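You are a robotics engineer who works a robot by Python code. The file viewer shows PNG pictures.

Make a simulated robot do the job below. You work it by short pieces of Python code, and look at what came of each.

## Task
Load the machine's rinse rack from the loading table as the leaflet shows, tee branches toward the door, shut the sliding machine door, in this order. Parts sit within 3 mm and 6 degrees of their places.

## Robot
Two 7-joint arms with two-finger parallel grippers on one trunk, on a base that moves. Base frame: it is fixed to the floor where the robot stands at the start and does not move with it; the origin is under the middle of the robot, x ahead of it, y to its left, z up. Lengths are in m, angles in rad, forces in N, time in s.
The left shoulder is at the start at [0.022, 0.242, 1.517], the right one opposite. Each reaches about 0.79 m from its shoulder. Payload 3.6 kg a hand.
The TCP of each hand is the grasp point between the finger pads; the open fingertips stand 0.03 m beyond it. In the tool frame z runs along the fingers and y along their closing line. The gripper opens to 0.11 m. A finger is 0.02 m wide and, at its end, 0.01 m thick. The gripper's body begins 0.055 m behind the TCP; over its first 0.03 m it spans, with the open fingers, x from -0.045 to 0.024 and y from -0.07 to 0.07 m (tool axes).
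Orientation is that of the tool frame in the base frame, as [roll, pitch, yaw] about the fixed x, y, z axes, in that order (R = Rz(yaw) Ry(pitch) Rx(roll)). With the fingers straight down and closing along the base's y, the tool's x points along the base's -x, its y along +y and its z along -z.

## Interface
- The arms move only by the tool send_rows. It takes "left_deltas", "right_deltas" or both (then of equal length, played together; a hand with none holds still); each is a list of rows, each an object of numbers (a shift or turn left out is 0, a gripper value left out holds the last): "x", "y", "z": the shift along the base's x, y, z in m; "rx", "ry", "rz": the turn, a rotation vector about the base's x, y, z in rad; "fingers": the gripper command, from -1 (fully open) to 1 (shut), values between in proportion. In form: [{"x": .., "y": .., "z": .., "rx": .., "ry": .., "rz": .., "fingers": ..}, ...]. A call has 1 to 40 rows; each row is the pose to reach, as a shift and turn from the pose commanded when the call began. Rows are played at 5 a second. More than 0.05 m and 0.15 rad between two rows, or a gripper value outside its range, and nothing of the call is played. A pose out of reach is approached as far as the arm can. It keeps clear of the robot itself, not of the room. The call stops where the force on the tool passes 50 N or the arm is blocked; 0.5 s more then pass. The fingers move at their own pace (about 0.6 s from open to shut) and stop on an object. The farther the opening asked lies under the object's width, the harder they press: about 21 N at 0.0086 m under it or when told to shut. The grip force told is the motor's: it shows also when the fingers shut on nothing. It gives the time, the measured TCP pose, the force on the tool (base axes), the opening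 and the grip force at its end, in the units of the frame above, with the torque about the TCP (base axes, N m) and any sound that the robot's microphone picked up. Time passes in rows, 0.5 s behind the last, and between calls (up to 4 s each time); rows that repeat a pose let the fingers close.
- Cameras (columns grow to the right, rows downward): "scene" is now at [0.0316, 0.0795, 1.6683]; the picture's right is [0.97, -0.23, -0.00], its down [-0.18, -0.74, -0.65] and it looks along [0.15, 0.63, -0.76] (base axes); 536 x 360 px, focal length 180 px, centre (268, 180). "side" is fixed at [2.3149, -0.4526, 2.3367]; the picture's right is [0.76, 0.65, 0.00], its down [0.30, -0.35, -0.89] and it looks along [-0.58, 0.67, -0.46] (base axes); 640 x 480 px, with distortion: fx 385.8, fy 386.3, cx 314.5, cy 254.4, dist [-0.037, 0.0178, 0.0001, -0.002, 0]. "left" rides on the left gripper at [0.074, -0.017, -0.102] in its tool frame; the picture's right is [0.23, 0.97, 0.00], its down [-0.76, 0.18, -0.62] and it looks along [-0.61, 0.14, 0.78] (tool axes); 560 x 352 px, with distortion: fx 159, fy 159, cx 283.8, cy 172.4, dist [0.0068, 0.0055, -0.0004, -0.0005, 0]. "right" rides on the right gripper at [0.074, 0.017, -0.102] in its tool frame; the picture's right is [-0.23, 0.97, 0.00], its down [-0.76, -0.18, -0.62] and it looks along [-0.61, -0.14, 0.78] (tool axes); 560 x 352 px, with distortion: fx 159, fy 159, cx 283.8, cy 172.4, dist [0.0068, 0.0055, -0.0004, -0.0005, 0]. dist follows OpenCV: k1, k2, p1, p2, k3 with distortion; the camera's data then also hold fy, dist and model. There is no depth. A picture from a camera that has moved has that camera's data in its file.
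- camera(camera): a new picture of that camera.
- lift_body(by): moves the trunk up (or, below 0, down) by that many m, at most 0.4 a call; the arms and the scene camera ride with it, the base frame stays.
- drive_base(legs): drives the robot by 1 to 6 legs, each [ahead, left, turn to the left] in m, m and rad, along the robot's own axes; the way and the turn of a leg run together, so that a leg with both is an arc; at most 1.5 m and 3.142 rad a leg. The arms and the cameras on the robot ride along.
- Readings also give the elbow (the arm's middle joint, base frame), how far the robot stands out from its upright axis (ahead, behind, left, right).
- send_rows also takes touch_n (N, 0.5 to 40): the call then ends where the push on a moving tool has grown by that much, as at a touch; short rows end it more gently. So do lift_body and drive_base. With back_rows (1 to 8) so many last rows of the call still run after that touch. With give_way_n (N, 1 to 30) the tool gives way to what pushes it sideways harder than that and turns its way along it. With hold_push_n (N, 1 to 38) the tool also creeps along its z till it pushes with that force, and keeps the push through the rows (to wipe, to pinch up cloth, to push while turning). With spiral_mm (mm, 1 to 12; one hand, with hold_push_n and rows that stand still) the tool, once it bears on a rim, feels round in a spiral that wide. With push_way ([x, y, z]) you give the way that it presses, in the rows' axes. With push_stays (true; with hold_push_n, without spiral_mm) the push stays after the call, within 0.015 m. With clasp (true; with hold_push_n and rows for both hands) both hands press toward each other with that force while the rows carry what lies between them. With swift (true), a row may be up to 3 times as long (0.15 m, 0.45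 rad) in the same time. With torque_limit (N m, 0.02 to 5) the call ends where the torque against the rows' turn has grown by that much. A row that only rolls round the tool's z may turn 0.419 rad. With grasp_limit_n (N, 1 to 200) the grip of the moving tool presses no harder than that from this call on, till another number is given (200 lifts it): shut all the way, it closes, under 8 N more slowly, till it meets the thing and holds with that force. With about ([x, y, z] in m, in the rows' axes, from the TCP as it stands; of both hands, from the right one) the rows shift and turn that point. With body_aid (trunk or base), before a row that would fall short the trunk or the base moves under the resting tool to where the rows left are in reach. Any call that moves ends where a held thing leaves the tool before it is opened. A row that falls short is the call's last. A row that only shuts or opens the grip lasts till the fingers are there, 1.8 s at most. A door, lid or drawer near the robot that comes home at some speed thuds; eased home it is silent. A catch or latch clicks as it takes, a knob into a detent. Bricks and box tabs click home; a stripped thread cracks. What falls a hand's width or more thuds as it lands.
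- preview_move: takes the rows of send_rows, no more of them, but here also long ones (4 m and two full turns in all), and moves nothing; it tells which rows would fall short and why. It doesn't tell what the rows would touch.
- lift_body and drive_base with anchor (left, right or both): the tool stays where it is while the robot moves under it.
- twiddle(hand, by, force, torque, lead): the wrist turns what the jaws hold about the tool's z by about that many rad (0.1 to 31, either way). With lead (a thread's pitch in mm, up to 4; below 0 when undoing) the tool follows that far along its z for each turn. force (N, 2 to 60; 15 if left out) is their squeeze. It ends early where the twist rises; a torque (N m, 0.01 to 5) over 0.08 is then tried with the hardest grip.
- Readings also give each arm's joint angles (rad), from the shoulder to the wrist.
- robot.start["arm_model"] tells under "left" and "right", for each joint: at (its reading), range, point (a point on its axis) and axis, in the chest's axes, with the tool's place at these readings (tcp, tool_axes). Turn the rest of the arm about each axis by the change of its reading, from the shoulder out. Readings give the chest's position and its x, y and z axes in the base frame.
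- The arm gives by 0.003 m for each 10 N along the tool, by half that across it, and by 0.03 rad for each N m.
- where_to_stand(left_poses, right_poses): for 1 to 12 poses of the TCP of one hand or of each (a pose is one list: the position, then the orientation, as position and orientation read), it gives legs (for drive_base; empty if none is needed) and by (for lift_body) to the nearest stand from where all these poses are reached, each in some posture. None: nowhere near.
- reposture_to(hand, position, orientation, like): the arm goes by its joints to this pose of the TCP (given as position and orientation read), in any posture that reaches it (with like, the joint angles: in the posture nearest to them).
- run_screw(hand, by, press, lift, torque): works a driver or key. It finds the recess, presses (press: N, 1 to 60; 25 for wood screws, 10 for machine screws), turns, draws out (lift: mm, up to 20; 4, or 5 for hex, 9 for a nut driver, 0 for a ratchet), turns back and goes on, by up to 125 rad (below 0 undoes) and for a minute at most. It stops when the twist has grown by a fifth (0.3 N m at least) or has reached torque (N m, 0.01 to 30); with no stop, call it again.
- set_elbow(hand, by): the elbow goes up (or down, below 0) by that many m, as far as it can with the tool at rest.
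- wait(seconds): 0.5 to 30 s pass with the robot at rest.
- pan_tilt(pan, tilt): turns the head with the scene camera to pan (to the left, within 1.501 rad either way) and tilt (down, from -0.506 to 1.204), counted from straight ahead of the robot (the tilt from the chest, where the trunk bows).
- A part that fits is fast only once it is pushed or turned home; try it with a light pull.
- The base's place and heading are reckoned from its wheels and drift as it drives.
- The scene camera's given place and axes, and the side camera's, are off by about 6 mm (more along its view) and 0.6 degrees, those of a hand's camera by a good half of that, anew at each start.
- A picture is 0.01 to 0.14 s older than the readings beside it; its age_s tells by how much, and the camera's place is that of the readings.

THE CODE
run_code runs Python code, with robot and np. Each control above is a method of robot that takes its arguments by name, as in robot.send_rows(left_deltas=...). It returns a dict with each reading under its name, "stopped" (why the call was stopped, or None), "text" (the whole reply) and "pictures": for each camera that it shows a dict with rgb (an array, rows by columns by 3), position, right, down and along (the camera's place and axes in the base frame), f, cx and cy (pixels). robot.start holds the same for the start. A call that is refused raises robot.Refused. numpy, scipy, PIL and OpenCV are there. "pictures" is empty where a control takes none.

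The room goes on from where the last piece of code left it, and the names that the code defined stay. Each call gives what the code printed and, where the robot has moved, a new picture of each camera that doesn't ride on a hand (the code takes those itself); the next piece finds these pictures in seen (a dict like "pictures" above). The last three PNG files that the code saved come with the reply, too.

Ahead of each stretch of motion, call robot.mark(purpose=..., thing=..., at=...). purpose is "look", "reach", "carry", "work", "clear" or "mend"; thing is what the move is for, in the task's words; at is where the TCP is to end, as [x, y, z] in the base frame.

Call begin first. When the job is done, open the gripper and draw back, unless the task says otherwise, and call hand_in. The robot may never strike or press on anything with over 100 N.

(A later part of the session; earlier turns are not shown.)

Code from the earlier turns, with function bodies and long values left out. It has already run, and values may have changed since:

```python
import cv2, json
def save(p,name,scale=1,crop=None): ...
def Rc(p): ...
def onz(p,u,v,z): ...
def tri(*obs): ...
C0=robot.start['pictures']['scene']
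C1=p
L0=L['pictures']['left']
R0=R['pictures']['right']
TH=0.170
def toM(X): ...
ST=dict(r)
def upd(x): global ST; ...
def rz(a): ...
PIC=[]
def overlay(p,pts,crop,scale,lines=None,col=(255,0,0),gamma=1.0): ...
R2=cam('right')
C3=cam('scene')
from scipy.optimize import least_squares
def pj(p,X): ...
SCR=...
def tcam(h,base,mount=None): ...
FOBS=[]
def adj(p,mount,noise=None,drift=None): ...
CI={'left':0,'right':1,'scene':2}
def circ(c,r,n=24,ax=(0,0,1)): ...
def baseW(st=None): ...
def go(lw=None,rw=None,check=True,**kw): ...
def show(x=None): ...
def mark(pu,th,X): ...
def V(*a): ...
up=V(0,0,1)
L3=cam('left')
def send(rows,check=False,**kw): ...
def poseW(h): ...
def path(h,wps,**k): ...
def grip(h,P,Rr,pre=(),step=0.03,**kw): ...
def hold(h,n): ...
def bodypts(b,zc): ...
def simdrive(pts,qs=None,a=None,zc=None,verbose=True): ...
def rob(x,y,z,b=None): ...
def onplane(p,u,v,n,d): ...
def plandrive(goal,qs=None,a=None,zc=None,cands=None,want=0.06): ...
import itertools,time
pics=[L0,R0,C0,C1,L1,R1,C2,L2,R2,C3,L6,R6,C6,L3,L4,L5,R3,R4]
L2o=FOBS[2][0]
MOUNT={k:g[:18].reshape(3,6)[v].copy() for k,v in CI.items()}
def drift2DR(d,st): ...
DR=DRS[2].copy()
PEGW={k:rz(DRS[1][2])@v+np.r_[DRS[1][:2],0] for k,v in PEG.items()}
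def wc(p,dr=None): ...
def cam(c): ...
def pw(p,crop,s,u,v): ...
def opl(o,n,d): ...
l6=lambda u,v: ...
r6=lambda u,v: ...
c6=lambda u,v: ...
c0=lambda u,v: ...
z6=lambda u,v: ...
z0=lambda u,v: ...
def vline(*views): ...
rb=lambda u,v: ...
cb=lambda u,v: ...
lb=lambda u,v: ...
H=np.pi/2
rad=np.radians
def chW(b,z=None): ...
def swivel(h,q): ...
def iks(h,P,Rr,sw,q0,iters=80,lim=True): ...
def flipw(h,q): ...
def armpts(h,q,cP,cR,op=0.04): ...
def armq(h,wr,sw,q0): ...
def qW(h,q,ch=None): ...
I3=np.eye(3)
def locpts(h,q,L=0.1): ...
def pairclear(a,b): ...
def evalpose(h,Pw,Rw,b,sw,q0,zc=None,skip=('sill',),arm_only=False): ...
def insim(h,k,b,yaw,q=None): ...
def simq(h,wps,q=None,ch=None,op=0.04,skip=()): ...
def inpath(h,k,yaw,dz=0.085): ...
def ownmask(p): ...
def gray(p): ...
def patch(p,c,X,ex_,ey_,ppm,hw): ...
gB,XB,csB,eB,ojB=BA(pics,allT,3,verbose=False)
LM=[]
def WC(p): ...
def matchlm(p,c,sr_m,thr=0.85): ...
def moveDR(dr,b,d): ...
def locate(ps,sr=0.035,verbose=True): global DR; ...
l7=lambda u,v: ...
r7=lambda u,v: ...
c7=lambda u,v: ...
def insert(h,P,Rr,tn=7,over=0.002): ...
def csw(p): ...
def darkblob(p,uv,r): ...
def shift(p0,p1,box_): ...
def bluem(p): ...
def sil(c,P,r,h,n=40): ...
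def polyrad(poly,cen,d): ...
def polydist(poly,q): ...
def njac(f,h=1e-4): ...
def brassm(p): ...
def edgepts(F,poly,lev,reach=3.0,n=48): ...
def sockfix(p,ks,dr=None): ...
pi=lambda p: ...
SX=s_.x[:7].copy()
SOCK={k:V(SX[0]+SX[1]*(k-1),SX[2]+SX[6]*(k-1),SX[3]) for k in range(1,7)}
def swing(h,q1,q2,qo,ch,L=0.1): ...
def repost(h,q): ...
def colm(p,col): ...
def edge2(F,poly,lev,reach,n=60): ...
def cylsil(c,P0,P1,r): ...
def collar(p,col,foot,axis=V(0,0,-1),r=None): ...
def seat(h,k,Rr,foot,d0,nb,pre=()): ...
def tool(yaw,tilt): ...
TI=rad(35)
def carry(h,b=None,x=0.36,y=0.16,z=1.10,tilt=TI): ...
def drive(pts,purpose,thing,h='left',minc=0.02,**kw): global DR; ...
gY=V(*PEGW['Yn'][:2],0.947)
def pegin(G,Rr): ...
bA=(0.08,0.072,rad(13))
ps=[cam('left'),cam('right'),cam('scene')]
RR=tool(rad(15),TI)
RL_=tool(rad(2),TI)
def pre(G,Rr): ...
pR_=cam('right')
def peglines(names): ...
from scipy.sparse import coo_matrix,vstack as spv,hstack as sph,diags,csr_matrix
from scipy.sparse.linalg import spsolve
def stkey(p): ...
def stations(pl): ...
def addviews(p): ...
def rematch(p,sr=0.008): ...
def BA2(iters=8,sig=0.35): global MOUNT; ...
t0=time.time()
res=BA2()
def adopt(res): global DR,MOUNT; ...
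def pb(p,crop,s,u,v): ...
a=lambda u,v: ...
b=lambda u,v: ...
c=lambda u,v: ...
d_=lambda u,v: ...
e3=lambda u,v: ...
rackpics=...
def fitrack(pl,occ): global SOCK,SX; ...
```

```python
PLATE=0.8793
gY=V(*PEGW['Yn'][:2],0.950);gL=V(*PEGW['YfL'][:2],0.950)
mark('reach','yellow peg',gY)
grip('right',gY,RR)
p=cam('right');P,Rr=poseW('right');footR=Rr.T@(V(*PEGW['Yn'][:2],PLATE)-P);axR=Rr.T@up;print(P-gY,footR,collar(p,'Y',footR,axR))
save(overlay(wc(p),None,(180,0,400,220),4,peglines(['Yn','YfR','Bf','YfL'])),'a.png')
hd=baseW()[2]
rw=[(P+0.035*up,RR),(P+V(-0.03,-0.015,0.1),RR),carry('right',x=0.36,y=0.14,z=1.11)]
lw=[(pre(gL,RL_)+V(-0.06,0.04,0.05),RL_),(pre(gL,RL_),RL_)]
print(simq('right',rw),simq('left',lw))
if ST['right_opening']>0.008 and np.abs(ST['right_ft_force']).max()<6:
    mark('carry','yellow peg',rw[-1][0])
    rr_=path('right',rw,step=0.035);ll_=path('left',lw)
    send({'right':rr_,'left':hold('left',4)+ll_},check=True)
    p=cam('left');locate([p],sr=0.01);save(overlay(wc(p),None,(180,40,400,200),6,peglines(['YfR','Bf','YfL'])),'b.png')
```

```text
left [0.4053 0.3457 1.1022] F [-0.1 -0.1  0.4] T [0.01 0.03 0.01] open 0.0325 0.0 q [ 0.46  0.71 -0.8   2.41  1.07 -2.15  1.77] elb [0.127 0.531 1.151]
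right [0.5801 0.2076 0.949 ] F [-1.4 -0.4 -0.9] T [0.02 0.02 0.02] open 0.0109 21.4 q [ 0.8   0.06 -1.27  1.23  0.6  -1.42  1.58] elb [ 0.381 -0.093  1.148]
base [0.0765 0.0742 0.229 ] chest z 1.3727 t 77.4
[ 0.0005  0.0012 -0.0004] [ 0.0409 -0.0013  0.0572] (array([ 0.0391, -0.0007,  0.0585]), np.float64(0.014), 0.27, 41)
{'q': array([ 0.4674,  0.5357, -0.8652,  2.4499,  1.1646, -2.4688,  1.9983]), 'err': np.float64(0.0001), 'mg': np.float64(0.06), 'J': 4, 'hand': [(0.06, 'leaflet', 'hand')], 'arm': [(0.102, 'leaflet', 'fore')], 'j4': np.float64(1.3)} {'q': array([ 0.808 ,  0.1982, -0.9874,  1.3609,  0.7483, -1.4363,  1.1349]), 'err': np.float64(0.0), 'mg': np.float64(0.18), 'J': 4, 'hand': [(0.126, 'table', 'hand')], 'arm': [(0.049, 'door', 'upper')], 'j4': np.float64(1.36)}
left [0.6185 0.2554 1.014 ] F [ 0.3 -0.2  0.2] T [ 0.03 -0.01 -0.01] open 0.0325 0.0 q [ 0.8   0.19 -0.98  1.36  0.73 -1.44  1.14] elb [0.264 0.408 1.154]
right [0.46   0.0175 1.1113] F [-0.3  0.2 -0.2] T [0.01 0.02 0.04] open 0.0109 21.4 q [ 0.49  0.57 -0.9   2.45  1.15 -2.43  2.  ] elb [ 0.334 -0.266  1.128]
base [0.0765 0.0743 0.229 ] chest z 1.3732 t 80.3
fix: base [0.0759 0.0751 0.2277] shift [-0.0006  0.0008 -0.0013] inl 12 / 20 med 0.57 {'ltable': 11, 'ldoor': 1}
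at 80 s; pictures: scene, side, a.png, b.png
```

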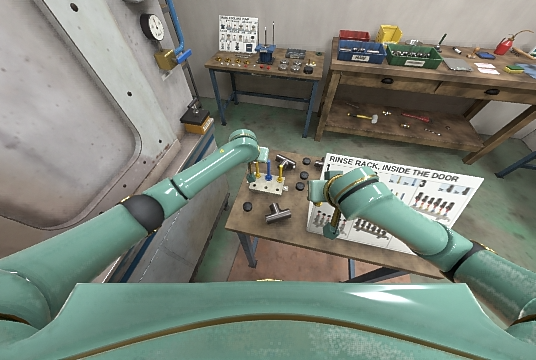

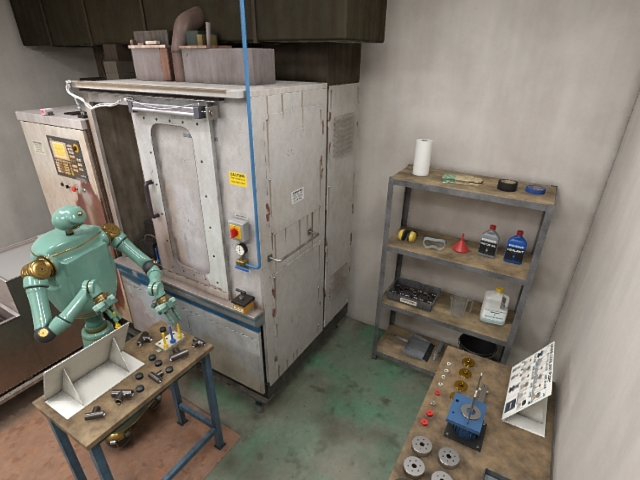

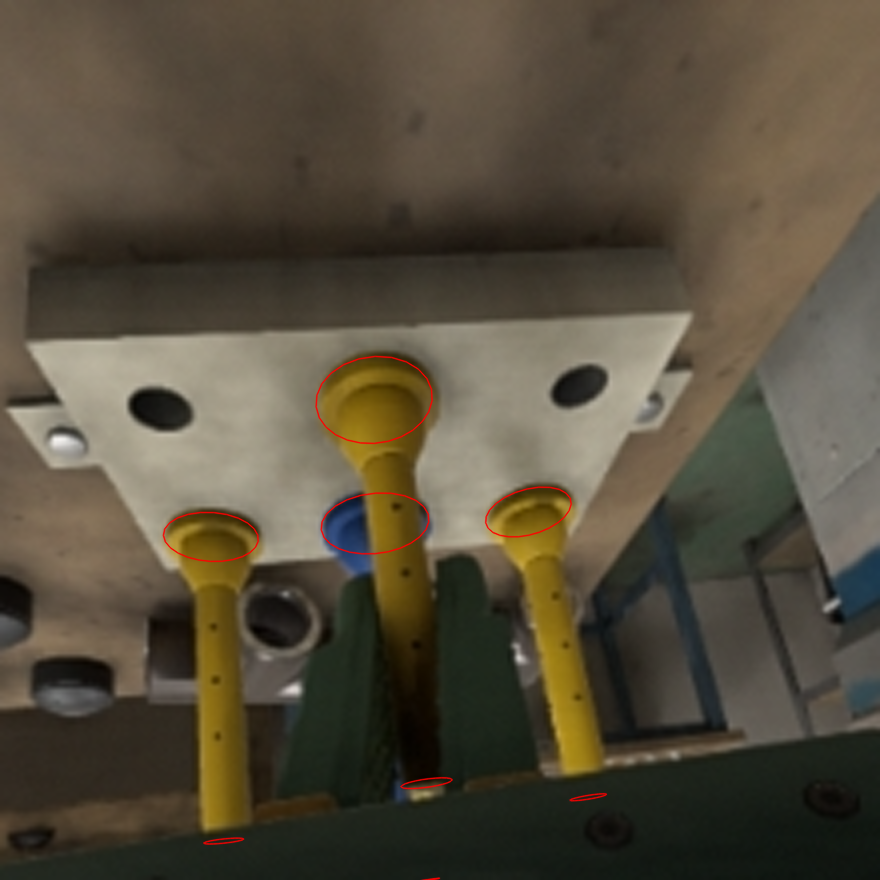

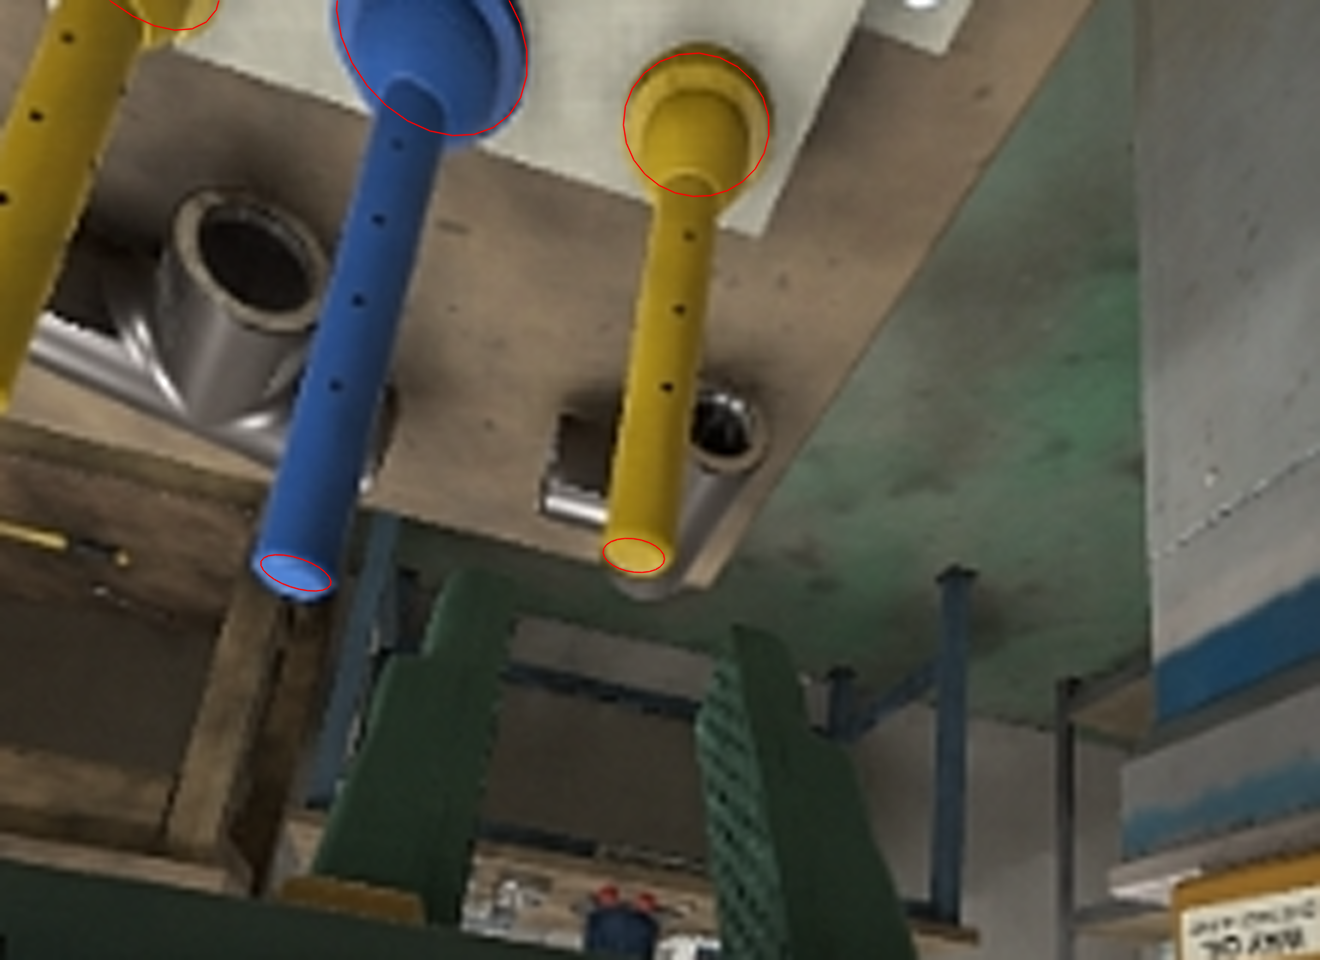

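```python
pgR=[p for p in PIC if p['name']=='right'][-1]
mark('reach','yellow peg',gL)
grip('left',gL,RL_)
pgL=cam('left');P,Rr=poseW('left');footL=Rr.T@(V(*PEGW['YfL'][:2],PLATE)-P);axL=Rr.T@up;print(P-gL,footL,collar(pgL,'Y',footL,axL))
HOLE={'BnL':V(PEGW['Yn'][0],PEGW['Yn'][1]+0.05,PLATE),'BnR':V(PEGW['Yn'][0],PEGW['Yn'][1]-0.05,PLATE),'Yn':V(*PEGW['Yn'][:2],PLATE)}
for p in (pgR,pgL):
    for k,Hh in HOLE.items():
        uv=pj(wc(p),Hh)[0][0]
        if 20<uv[0]<540 and 18<uv[1]<170 and not(p is pgR and k=='Yn'): print(p['name'],k,onz(wc(p),*darkblob(p,uv,15),PLATE)-Hh)
save(overlay(wc(pgL),None,(100,0,400,220),4,peglines(['YfR','Bf','YfL'])+[circ(h_,0.0065) for h_ in HOLE.values()]),'a.png')
lw=[(P+0.035*up,RL_),(P+V(-0.03,0.01,0.11),RL_),carry('left',x=0.37,y=0.15,z=1.11)]
print(simq('left',lw))
if ST['left_opening']>0.008 and np.abs(ST['left_ft_force']).max()<6:
    mark('carry','yellow peg',lw[-1][0]);send({'left':path('left',lw,step=0.038)},check=True)
def rackpose(k,yaw,foot,tilt=TI):
    Rr=tool(rad(yaw),tilt);return SOCK[k]-Rr@foot,Rr
def rin(k,yaw,foot,du=0.0):
    T,Rr=rackpose(k,yaw,foot);return [(T+V(du,-0.06,0.075),Rr),(T+0.03*up,Rr),(T,Rr)]
for b in [(-0.18,0.16,H),(-0.18,0.19,H),(-0.15,0.18,rad(85)),(-0.12,0.17,rad(85))]:
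    print(b)
    for h,k,yw,ft in (('left',2,90,footL),('left',2,100,footL),('right',5,90,footR),('right',5,80,footR)):
        x=simq(h,rin(k,yw,ft),ch=chW(b));q=x.pop('q');print('  ',h,yw,*x.values())
```

```text
left [0.6321 0.2573 0.9506] F [0.8 0.3 1.4] T [ 0.01 -0.03  0.01] open 0.0108 21.3 q [ 0.79  0.12 -1.03  1.09  0.62 -1.15  1.02] elb [0.273 0.386 1.153]
right [0.4593 0.0177 1.1113] F [ 0.8 -0.5 -0.8] T [0.   0.01 0.01] open 0.0109 20.6 q [ 0.49  0.57 -0.9   2.45  1.15 -2.43  2.  ] elb [ 0.333 -0.265  1.128]
base [0.0759 0.075  0.2277] chest z 1.3732 t 81.9
[0.0006 0.0004 0.0002] [ 0.0413 -0.0004  0.0577] (array([ 0.0399, -0.0004,  0.0586]), np.float64(0.014), 0.33, 41)
right BnL [0.0005 0.0012 0.    ]
right BnR [0.0003 0.0006 0.    ]
left BnL [-0.0016 -0.0004  0.    ]
{'q': array([ 0.4078,  0.4855, -0.7691,  2.4204,  1.1168, -2.4447,  1.8691]), 'err': np.float64(0.0), 'mg': np.float64(0.09), 'J': 4, 'hand': [(0.082, 'table', 'hand')], 'arm': [(0.1, 'door', 'upper')], 'j4': np.float64(1.17)}
left [0.403  0.3055 1.1094] F [-0.9 -0.3 -0.8] T [-0.   -0.02  0.02] open 0.0108 21.1 q [ 0.43  0.51 -0.79  2.42  1.12 -2.42  1.88] elb [0.148 0.479 1.116]
right [0.4592 0.0177 1.1113] F [-0.1  0.5 -0.9] T [-0.02  0.01 -0.01] open 0.0109 20.8 q [ 0.49  0.56 -0.89  2.45  1.16 -2.44  2.01] elb [ 0.335 -0.262  1.131]
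base [0.0759 0.075  0.2277] chest z 1.3724 t 84.4
(-0.18, 0.16, 1.5707963267948966)
   left 90 0.0 0.19 4 [(0.007, 'block', 'hand')] [(0.073, 'cabinet', 'fore')] 1.25
   left 100 0.0001 0.19 4 [(0.002, 'block', 'hand')] [(0.083, 'cabinet', 'fore')] 1.21
   right 90 0.0 0.15 4 [(0.033, 'pedestal', 'hand')] [(0.052, 'door', 'fore')] 1.24
   right 80 0.0 0.15 4 [(0.028, 'pedestal', 'hand')] [(0.063, 'door', 'fore')] 1.2
(-0.18, 0.19, 1.5707963267948966)
   left 90 0.0 0.18 4 [(0.007, 'block', 'hand')] [(0.061, 'cabinet', 'fore')] 1.41
   left 100 0.0 0.19 4 [(0.002, 'block', 'hand')] [(0.069, 'cabinet', 'fore')] 1.37
   right 90 0.0 0.15 4 [(0.033, 'pedestal', 'hand')] [(0.044, 'door', 'fore')] 1.41
   right 80 0.0 0.15 4 [(0.028, 'pedestal', 'hand')] [(0.053, 'door', 'fore')] 1.36
(-0.15, 0.18, np.float64(1.4835298641951802))
   left 90 0.0 0.17 4 [(0.007, 'block', 'hand')] [(0.065, 'cabinet', 'fore')] 1.51
   left 100 0.0 0.18 4 [(0.002, 'block', 'hand')] [(0.072, 'cabinet', 'fore')] 1.48
   right 90 0.0001 0.15 4 [(0.033, 'pedestal', 'hand')] [(0.048, 'door', 'fore')] 1.18
   right 80 0.0001 0.15 4 [(0.028, 'pedestal', 'hand')] [(0.058, 'door', 'fore')] 1.12
(-0.12, 0.17, np.float64(1.4835298641951802))
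   left 90 0.0 0.15 4 [(0.007, 'block', 'hand')] [(0.077, 'cabinet', 'fore')] 1.5
   left 100 0.0 0.16 4 [(0.002, 'block', 'hand')] [(0.086, 'cabinet', 'fore')] 1.47
   right 90 0.0001 0.14 4 [(0.033, 'pedestal', 'hand')] [(0.048, 'door', 'fore')] 1.03
   right 80 0.0001 0.15 4 [(0.028, 'pedestal', 'hand')] [(0.059, 'door', 'fore')] 0.96
at 84 s; pictures: scene, side, a.png
```

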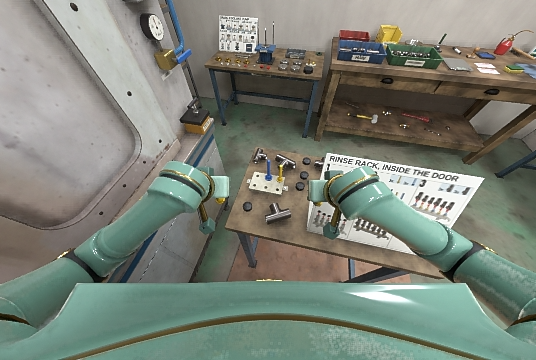

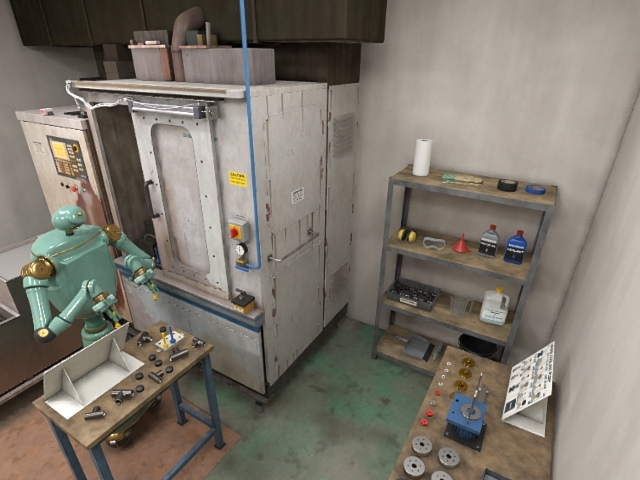

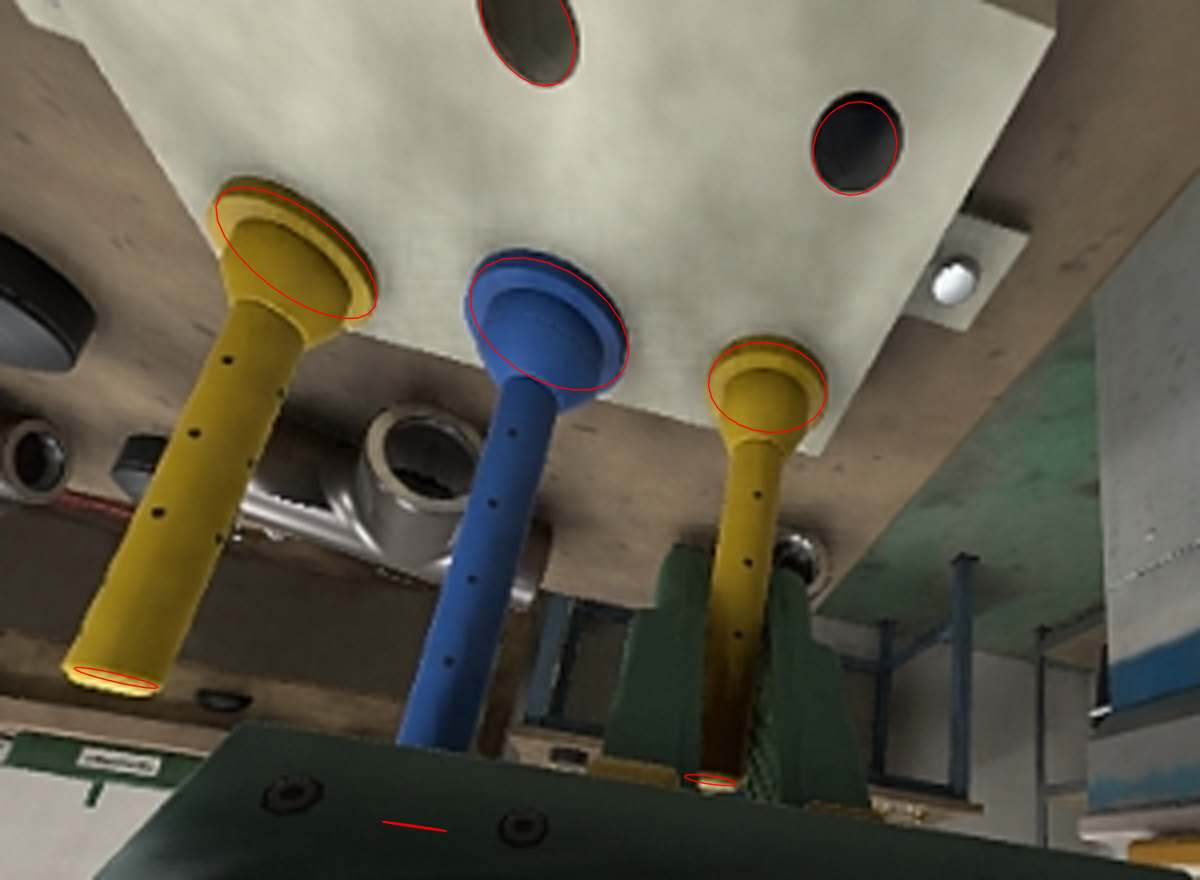

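```python
footR=V(0.0404,-0.0005,0.0575);footL=V(0.0417,-0.0004,0.0574)
cR0=collar(pgR,'Y',footR,axR)[0];cL0=collar(pgL,'Y',footL,axL)[0]
bR=(-0.17,0.17,rad(89))
print(simdrive([bR],verbose=False)[0])
m=plandrive(bR,cands=[None]+list(itertools.product((-0.15,-0.08),(0.05,0.09),(0.6,0.9,1.2))),want=0.045)
drive([bR] if m is None else [m,bR],'carry','yellow pegs')
ps=[cam('left'),cam('right'),cam('scene')];locate(ps)
ls=[circ(SOCK[k],0.0123) for k in SOCK]
save(np.vstack([overlay(wc(p),None,(80,30,480,220),3.5,ls,gamma=0.7) for p in ps[:2]]),'a.png')
print(collar(ps[0],'Y',footL,axL)[0]-cL0,collar(ps[1],'Y',footR,axR)[0]-cR0)
```

```text
(0.041, 'door', 'left', 'hand', (-0.04, 0.17, 0.95))
(-0.8200000000000001, None, (0.041, 'door', 'left', 'hand', (-0.04, 0.17, 0.95)))
(np.float64(-0.622951822267723), (-0.08, 0.09, 0.6), (0.077, 'leaflet', 'right', 'hand', (0.08, 0.08, 0.23)))
(np.float64(-0.622951822267723), (-0.08, 0.09, 0.9), (0.077, 'leaflet', 'right', 'hand', (0.08, 0.08, 0.23)))
(np.float64(-0.622951822267723), (-0.08, 0.09, 1.2), (0.077, 'leaflet', 'right', 'hand', (0.08, 0.08, 0.23)))
   (0.041, 'door', 'left', 'hand', (-0.04, 0.17, 0.95)) (0.071, 'wallR', 'left', 'hand', (-0.03, 0.16, 0.89))
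left [-0.3081  0.546   1.1093] F [ 0.7  1.1 -0.2] T [0.01 0.03 0.  ] open 0.0108 20.6 q [ 0.43  0.51 -0.79  2.42  1.12 -2.42  1.88] elb [-0.541  0.34   1.115]
right [-0.0156  0.5283  1.1103] F [ 0.1 -1.  -0.5] T [ 0.02 -0.02  0.01] open 0.0109 21.2 q [ 0.49  0.56 -0.89  2.45  1.16 -2.43  2.01] elb [0.222 0.333 1.128]
base [-0.169   0.172   1.5507] chest z 1.3719 t 88.1
NOTE ['cut short: leg 1']
fix: base [-0.1676  0.171   1.5526] shift [ 0.0015 -0.0011  0.0019] inl 14 / 16 med 0.27 {'rdoor': 4, 'sdoor': 6, 'sfloor': 3, 'smach': 1}
[ 0.0016  0.0001 -0.0011] [ 0.0007  0.0003 -0.0005]
at 88 s; pictures: scene, side, a.png
```

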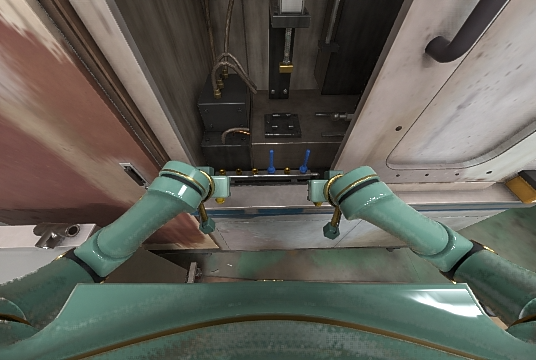

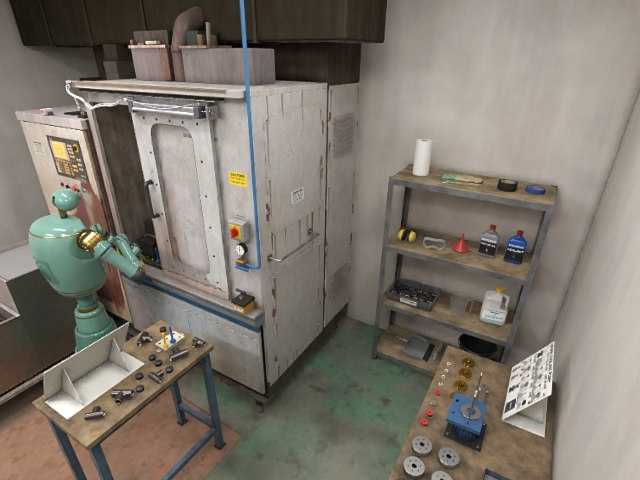

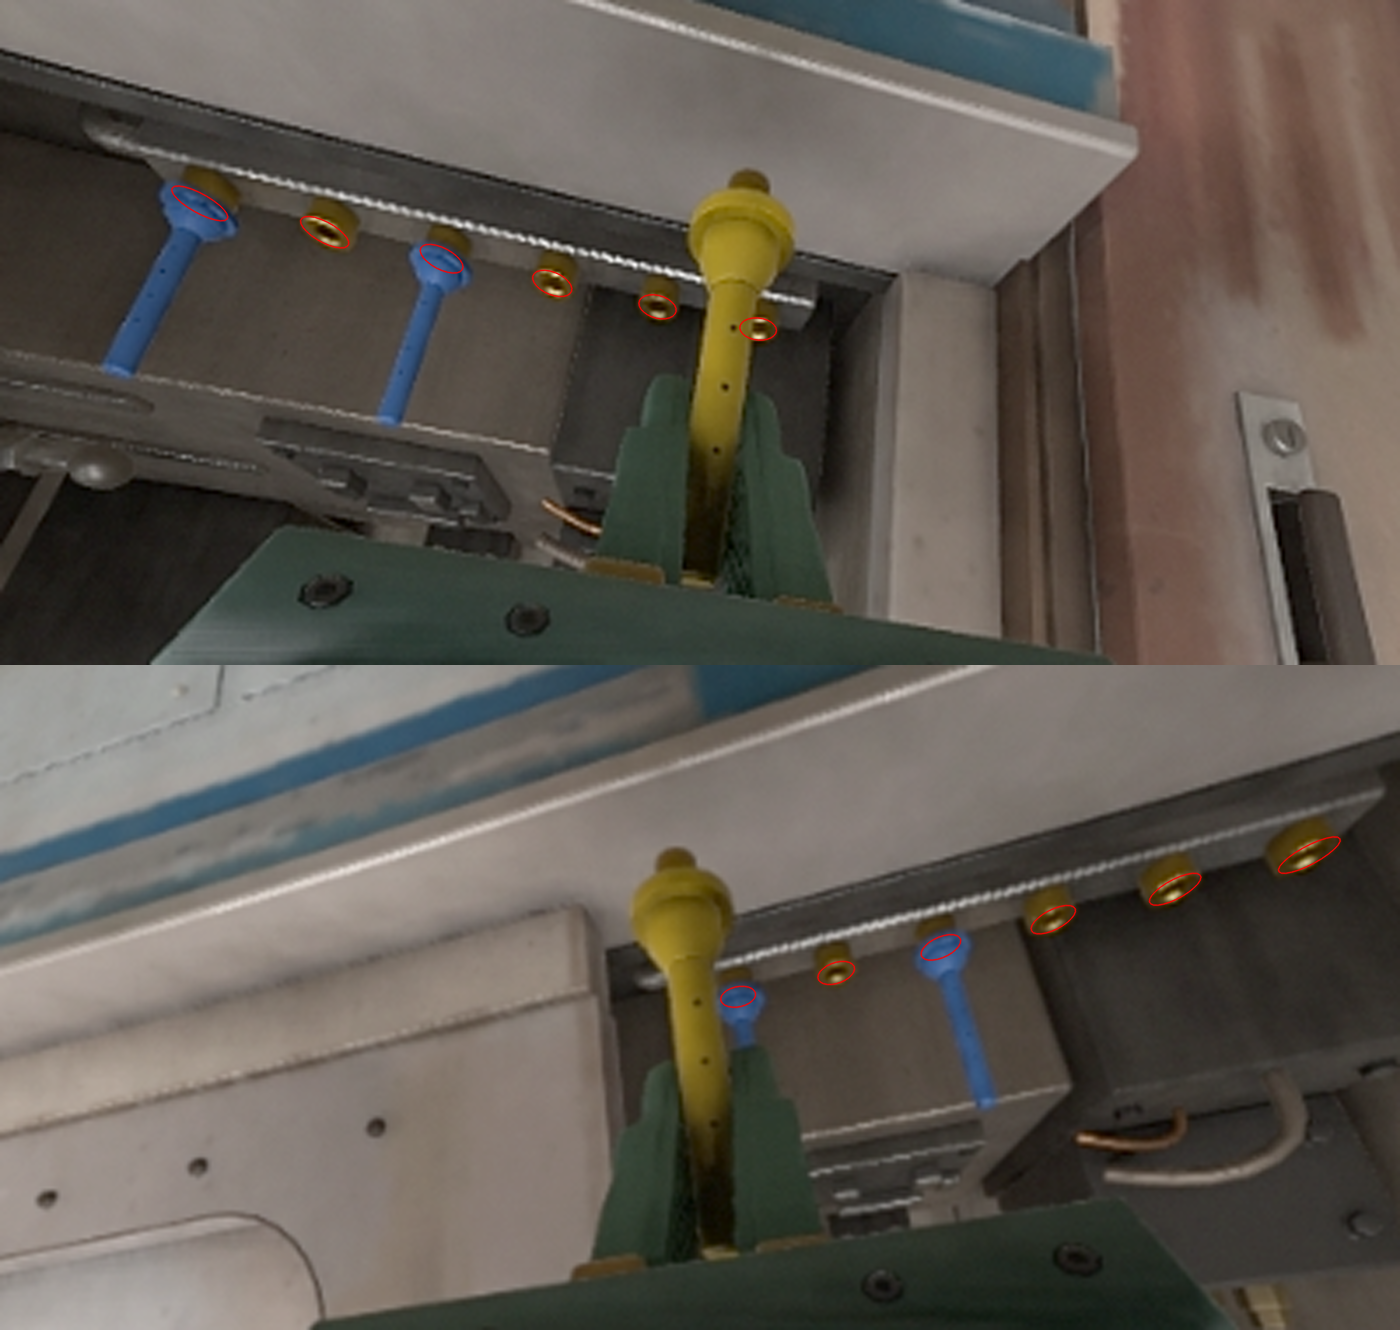

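```python
def slip(p0,p1,X,hw=9):
    c=tcam(p0['name'],p0,MOUNT[p0['name']]);u,v=np.round(pj(c,X)[0][0]).astype(int);s_=6
    z=lambda p,m:cv2.resize(np.log(gray(p)[v-hw-m:v+hw+m+1,u-hw//2-m:u+hw//2+m+1]+10),None,fx=s_,fy=s_,interpolation=cv2.INTER_CUBIC)
    hp=lambda a:a-cv2.GaussianBlur(a,(0,0),12)
    cc=cv2.matchTemplate(hp(z(p1,3)),hp(z(p0,3))[18:-18,18:-18],cv2.TM_CCOEFF_NORMED);j,i=np.unravel_index(cc.argmax(),cc.shape);return (i-18)/s_,(j-18)/s_,round(float(cc.max()),2)
print(slip(pgL,ps[0],footL+0.03*axL),slip(pgR,ps[1],footR+0.03*axR))
TL2,RL2=rackpose(2,90,footL);TR5,RR5=rackpose(5,88,footR)
lw=[(TL2+V(-0.003,-0.075,0.085),RL2),(TL2+V(0,-0.012,0.045),RL2),(TL2+0.03*up,RL2)];rw=[(TR5+V(0.008,-0.075,0.085),RR5),(TR5+V(0,-0.012,0.045),RR5),(TR5+0.03*up,RR5)]
print(simq('left',lw),simq('right',rw))
mark('carry','yellow pegs',TL2)
go(lw=lw,rw=rw,step=0.035)
pl_=cam('left');pr_=cam('right')
def sockfix3(p,ks,sz=0.0007):
    F=brassm(p);d=np.zeros(3);c=wc(p)
    for reach in (4,1.5):
        ob=[(k,edgepts(F,sil(c,SOCK[k]+d,SX[4],SX[5]),0.06,reach)) for k in ks];ob=[o for o in ob if len(o[1])>8]
        f=lambda x:np.r_[np.concatenate([polydist(sil(c,SOCK[k]+x,SX[4],SX[5]),q) for k,q in ob]),x[2]/sz]
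        s_=least_squares(f,d,jac=njac(f),loss='soft_l1',f_scale=0.3,x_scale=0.001);d=s_.x
    return d,round(float(np.median(np.abs(s_.fun))),2),len(s_.fun)
print(sockfix(pl_,(1,3)),sockfix3(pl_,(1,3)),sockfix(pl_,(1,)),sockfix(pl_,(3,)));print(sockfix(pr_,(3,)),sockfix3(pr_,(3,)))
def inhand(p,h,foot,ax):
    P,Rr=poseW(h);return [circ(P+Rr@foot,0.014,ax=Rr@ax),circ(P+Rr@(foot-0.018*ax),0.0055,ax=Rr@ax)]
save(np.vstack([overlay(wc(pl_),None,(160,40,420,150),6,ls+inhand(pl_,'left',footL,axL),gamma=0.7),overlay(wc(pr_),None,(160,40,420,150),6,ls+inhand(pr_,'right',footR,axR),gamma=0.7)]),'a.png')
```

```text
(np.float64(0.0), np.float64(0.0), 0.89) (np.float64(0.0), np.float64(-0.16666666666666666), 0.83)
{'q': array([ 0.7666,  0.323 , -0.9049,  1.4984,  0.7692, -1.596 ,  1.3314]), 'err': np.float64(0.0), 'mg': np.float64(0.18), 'J': 4, 'hand': [(0.007, 'block', 'hand')], 'arm': [(0.064, 'cabinet', 'fore')], 'j4': np.float64(1.5)} {'q': array([ 0.8562,  0.2392, -1.0295,  1.3983,  0.7759, -1.5763,  1.4138]), 'err': np.float64(0.0), 'mg': np.float64(0.14), 'J': 4, 'hand': [(0.033, 'pedestal', 'hand')], 'arm': [(0.047, 'door', 'fore')], 'j4': np.float64(1.4)}
left [-0.2802  0.7429  1.0305] F [ 1.3 -0.2  0.5] T [ 0.01 -0.   -0.01] open 0.0108 20.6 q [ 0.77  0.33 -0.91  1.5   0.77 -1.6   1.34] elb [-0.485  0.427  1.156]
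right [-0.0764  0.742   1.0315] F [-0.4 -0.  -0.8] T [ 0.    0.01 -0.03] open 0.0109 20.9 q [ 0.85  0.24 -1.02  1.4   0.77 -1.58  1.41] elb [0.129 0.432 1.166]
base [-0.1675  0.171   1.5506] chest z 1.3719 t 90.9
(array([-0.0006,  0.0021,  0.    ]), 0.32, 92) (array([-0.0007,  0.0021, -0.    ]), 0.31, 93) (array([-0.0005,  0.0021,  0.    ]), 0.26, 48) (array([-0.0009,  0.0017,  0.    ]), 0.43, 44)
(array([-0.0003,  0.0018,  0.    ]), 0.34, 34) (array([ 0.0021, -0.0014,  0.0037]), 0.27, 36)
at 91 s; pictures: scene, side, a.png
```

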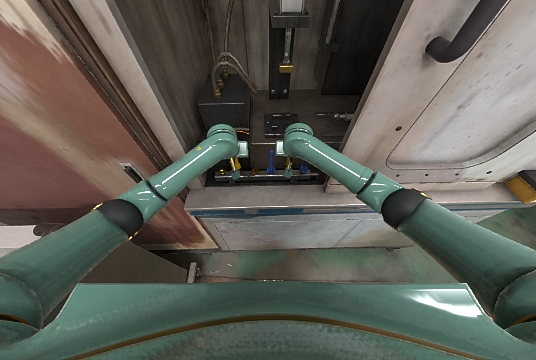

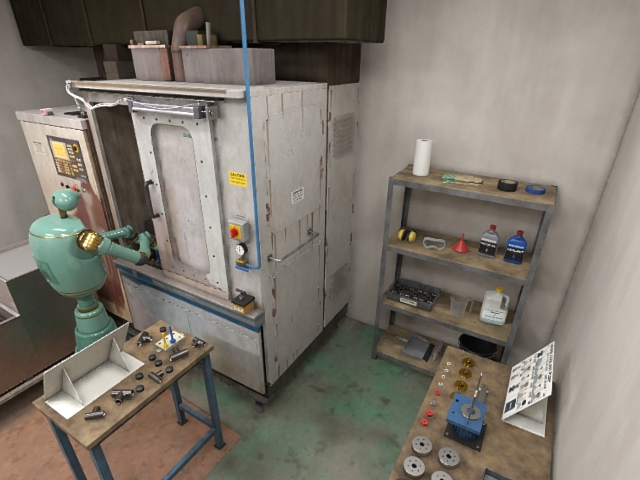

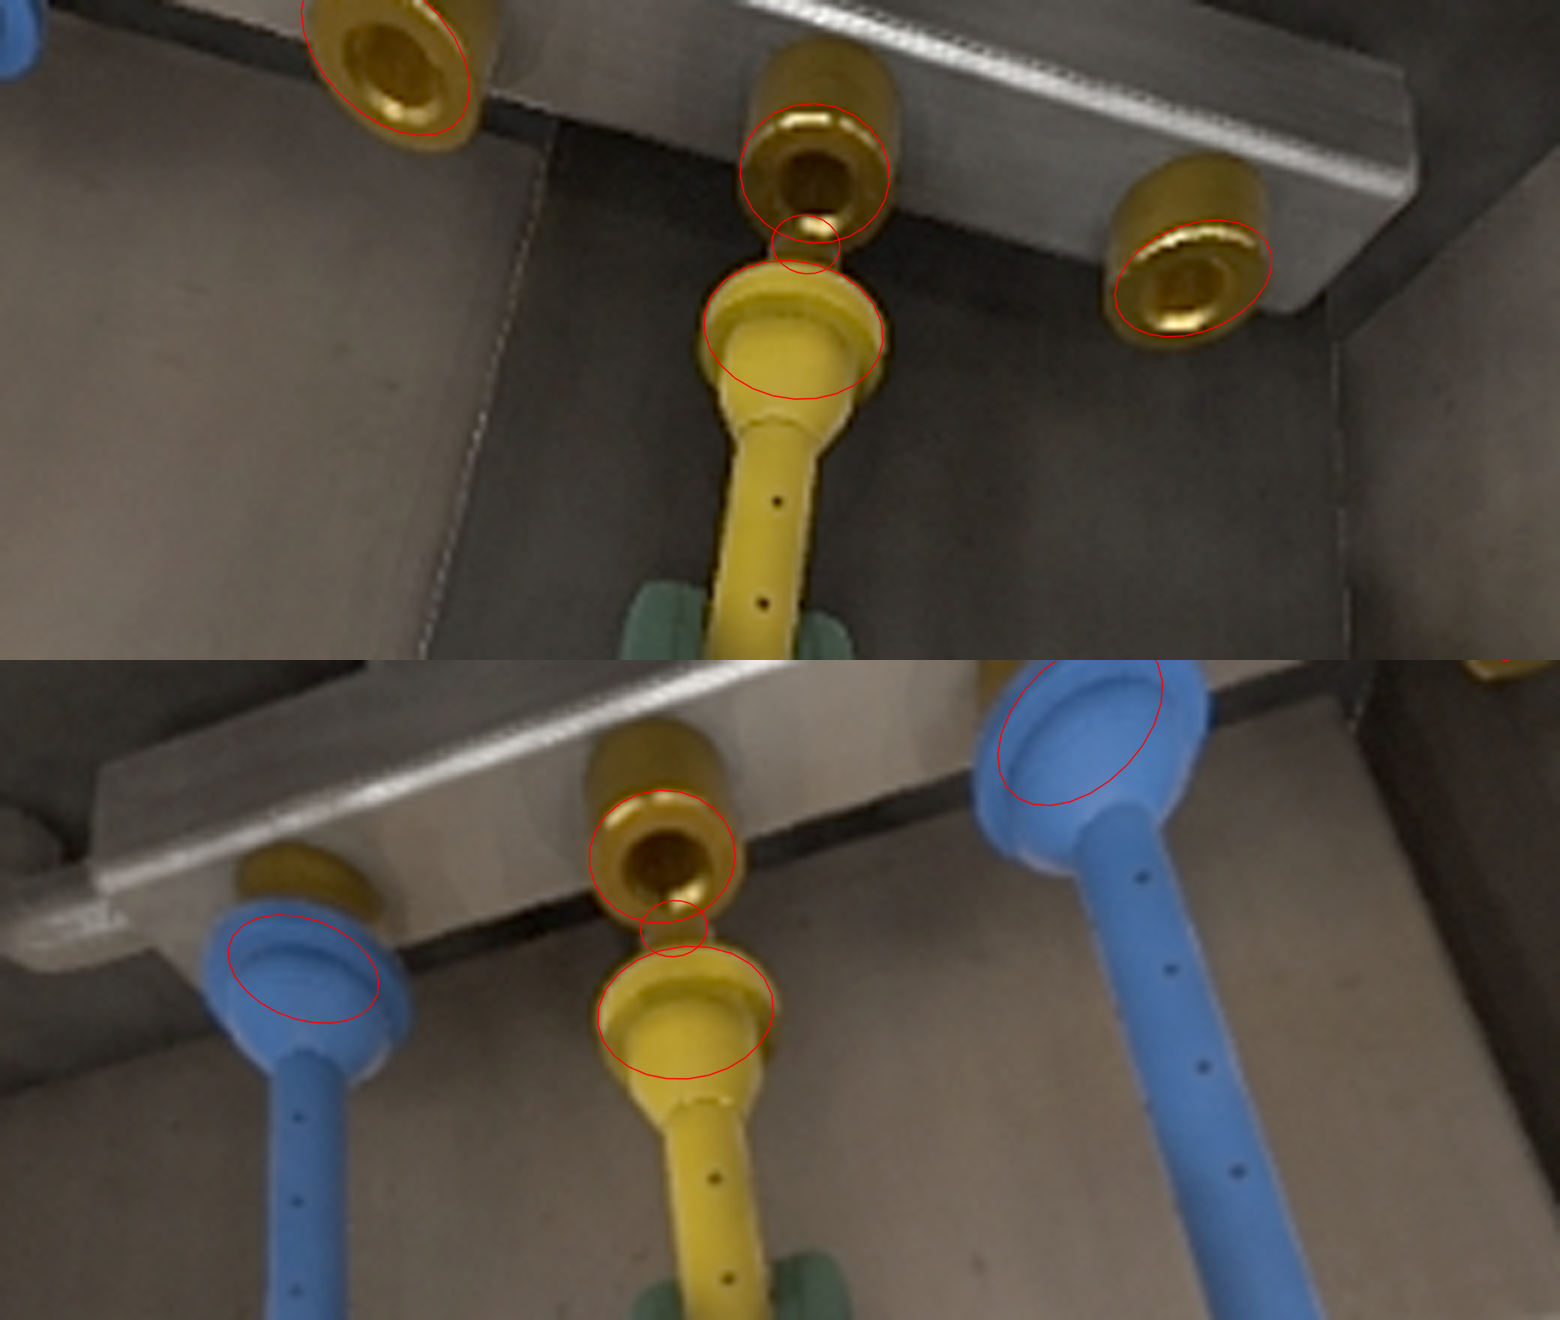

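```python
TL2=TL2+V(-0.0006,0.002,0);TR5=TR5+V(-0.0006,0.0018,0)
mark('work','yellow peg',TL2)
go(lw=[(TL2+0.022*up,RL2)],rw=[(TR5+0.022*up,RR5)],check=False)
def feel(h,n=10,sp=3):
    x=upd(robot.send_rows(**{h+'_deltas':[{}]*3},hold_push_n=n,spiral_mm=sp,push_way=[0,0,-1]));show();return x
feel('left')
p=cam('left');d=sockfix(p,(1,3))[0];P,Rr=poseW('left');print(P-TL2,'seated foot',Rr.T@(SOCK[2]+d-P),footL,slip(pgL,p,footL+0.03*axL))
save(overlay(wc(p),None,(160,40,420,150),6,ls,gamma=0.7),'a.png')
```

```text
left [-0.2801  0.7433  1.0219] F [-0.4  0.7 -0.5] T [ 0.01 -0.03 -0.02] open 0.0108 20.9 q [ 0.76  0.32 -0.92  1.48  0.75 -1.56  1.32] elb [-0.483  0.427  1.154]
right [-0.0777  0.7443  1.02  ] F [ 0.4  0.4 -0.9] T [-0.02  0.    0.  ] open 0.0109 21.6 q [ 0.84  0.23 -1.03  1.36  0.74 -1.53  1.39] elb [0.127 0.433 1.163]
base [-0.1675  0.171   1.5506] chest z 1.3719 t 91.7
STOPPED: stopped in row 3 (left hand): it sank and bears again, or is held from two sides; the commanded pose is now the measured one
left [-0.281   0.7424  1.0005] F [-0.1  0.  -3.6] T [ 0.02 -0.02 -0.01] open 0.0108 21.8 q [ 0.74  0.31 -0.93  1.43  0.7  -1.49  1.31] elb [-0.478  0.424  1.147]
right [-0.0773  0.7447  1.021 ] F [-0.4 -0.7 -0.7] T [0.   0.01 0.02] open 0.0109 21.4 q [ 0.84  0.23 -1.03  1.37  0.75 -1.54  1.39] elb [0.124 0.43  1.167]
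base [-0.1675  0.171   1.5506] chest z 1.3717 t 94.5
NOTE ['the left tool went since the first touch: [0.0003, -0.0002, -0.0005]', 'heard: snap', 'stopped in row 3 (left hand): it sank and bears again, or is held from two sides; the commanded pose is now the measured one']
[ 0.     -0.0012  0.001 ] seated foot [ 0.0424 -0.0006  0.0581] [ 0.0417 -0.0004  0.0574] (np.float64(0.0), np.float64(0.0), 0.79)
at 95 s; pictures: scene, side, a.png
```

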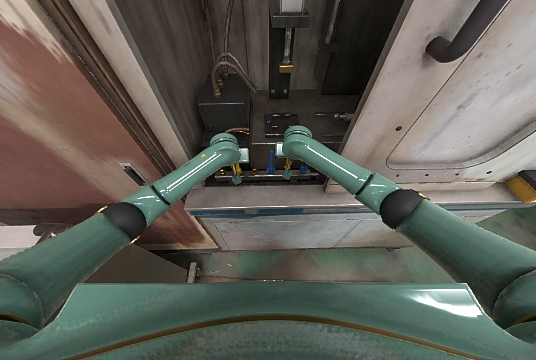

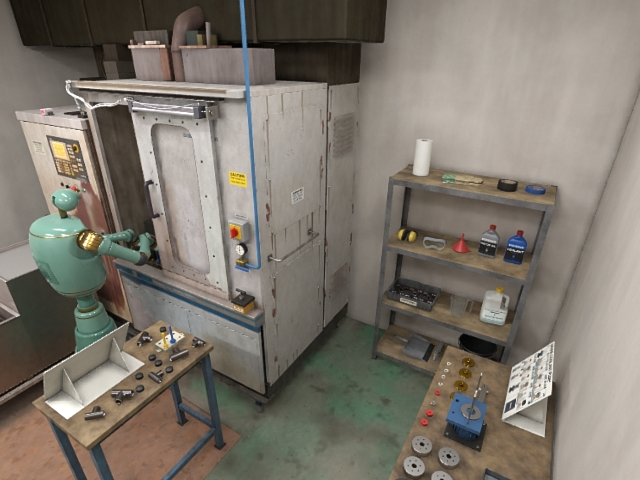

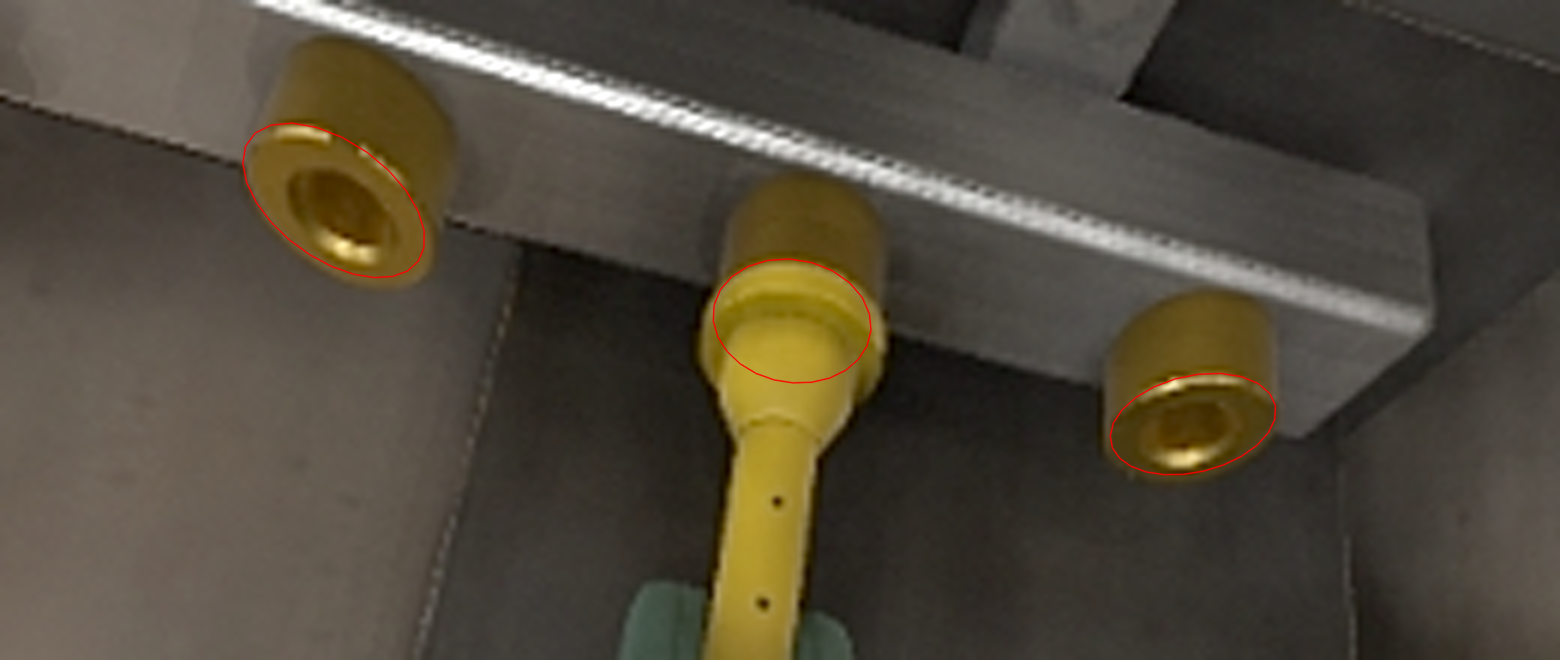

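```python
pL2=p
mark('work','yellow peg',TR5)
feel('right')
pR5=cam('right');P,Rr=poseW('right');print(P-TR5,slip(pgR,pR5,footR+0.03*axR))
save(overlay(wc(pR5),None,(160,40,420,150),6,ls,gamma=0.7),'a.png')
save(overlay(wc(pL2),None,(280,40,560,300),5,gamma=0.6),'b.png')
```

```text
STOPPED: stopped in row 3 (right hand): it sank and bears again, or is held from two sides; the commanded pose is now the measured one
left [-0.2809  0.7425  1.0005] F [-1.  -3.2 -6.1] T [0.01 0.01 0.01] open 0.0108 21.4 q [ 0.74  0.31 -0.93  1.42  0.7  -1.49  1.3 ] elb [-0.478  0.424  1.147]
right [-0.0762  0.7439  1.0006] F [-0.1 -1.1 -3.8] T [ 0.03 -0.05 -0.02] open 0.0109 21.5 q [ 0.82  0.22 -1.04  1.32  0.7  -1.47  1.37] elb [0.122 0.426 1.158]
base [-0.1675  0.1709  1.5506] chest z 1.3717 t 97.8
NOTE ['the right tool went since the first touch: [0.0004, -0.0005, -0.0008]', 'heard: snap', 'stopped in row 3 (right hand): it sank and bears again, or is held from two sides; the commanded pose is now the measured one']
[ 0.0005 -0.0013  0.0015] (np.float64(-0.16666666666666666), np.float64(-0.16666666666666666), 0.7)
at 98 s; pictures: scene, side, a.png, b.png
```

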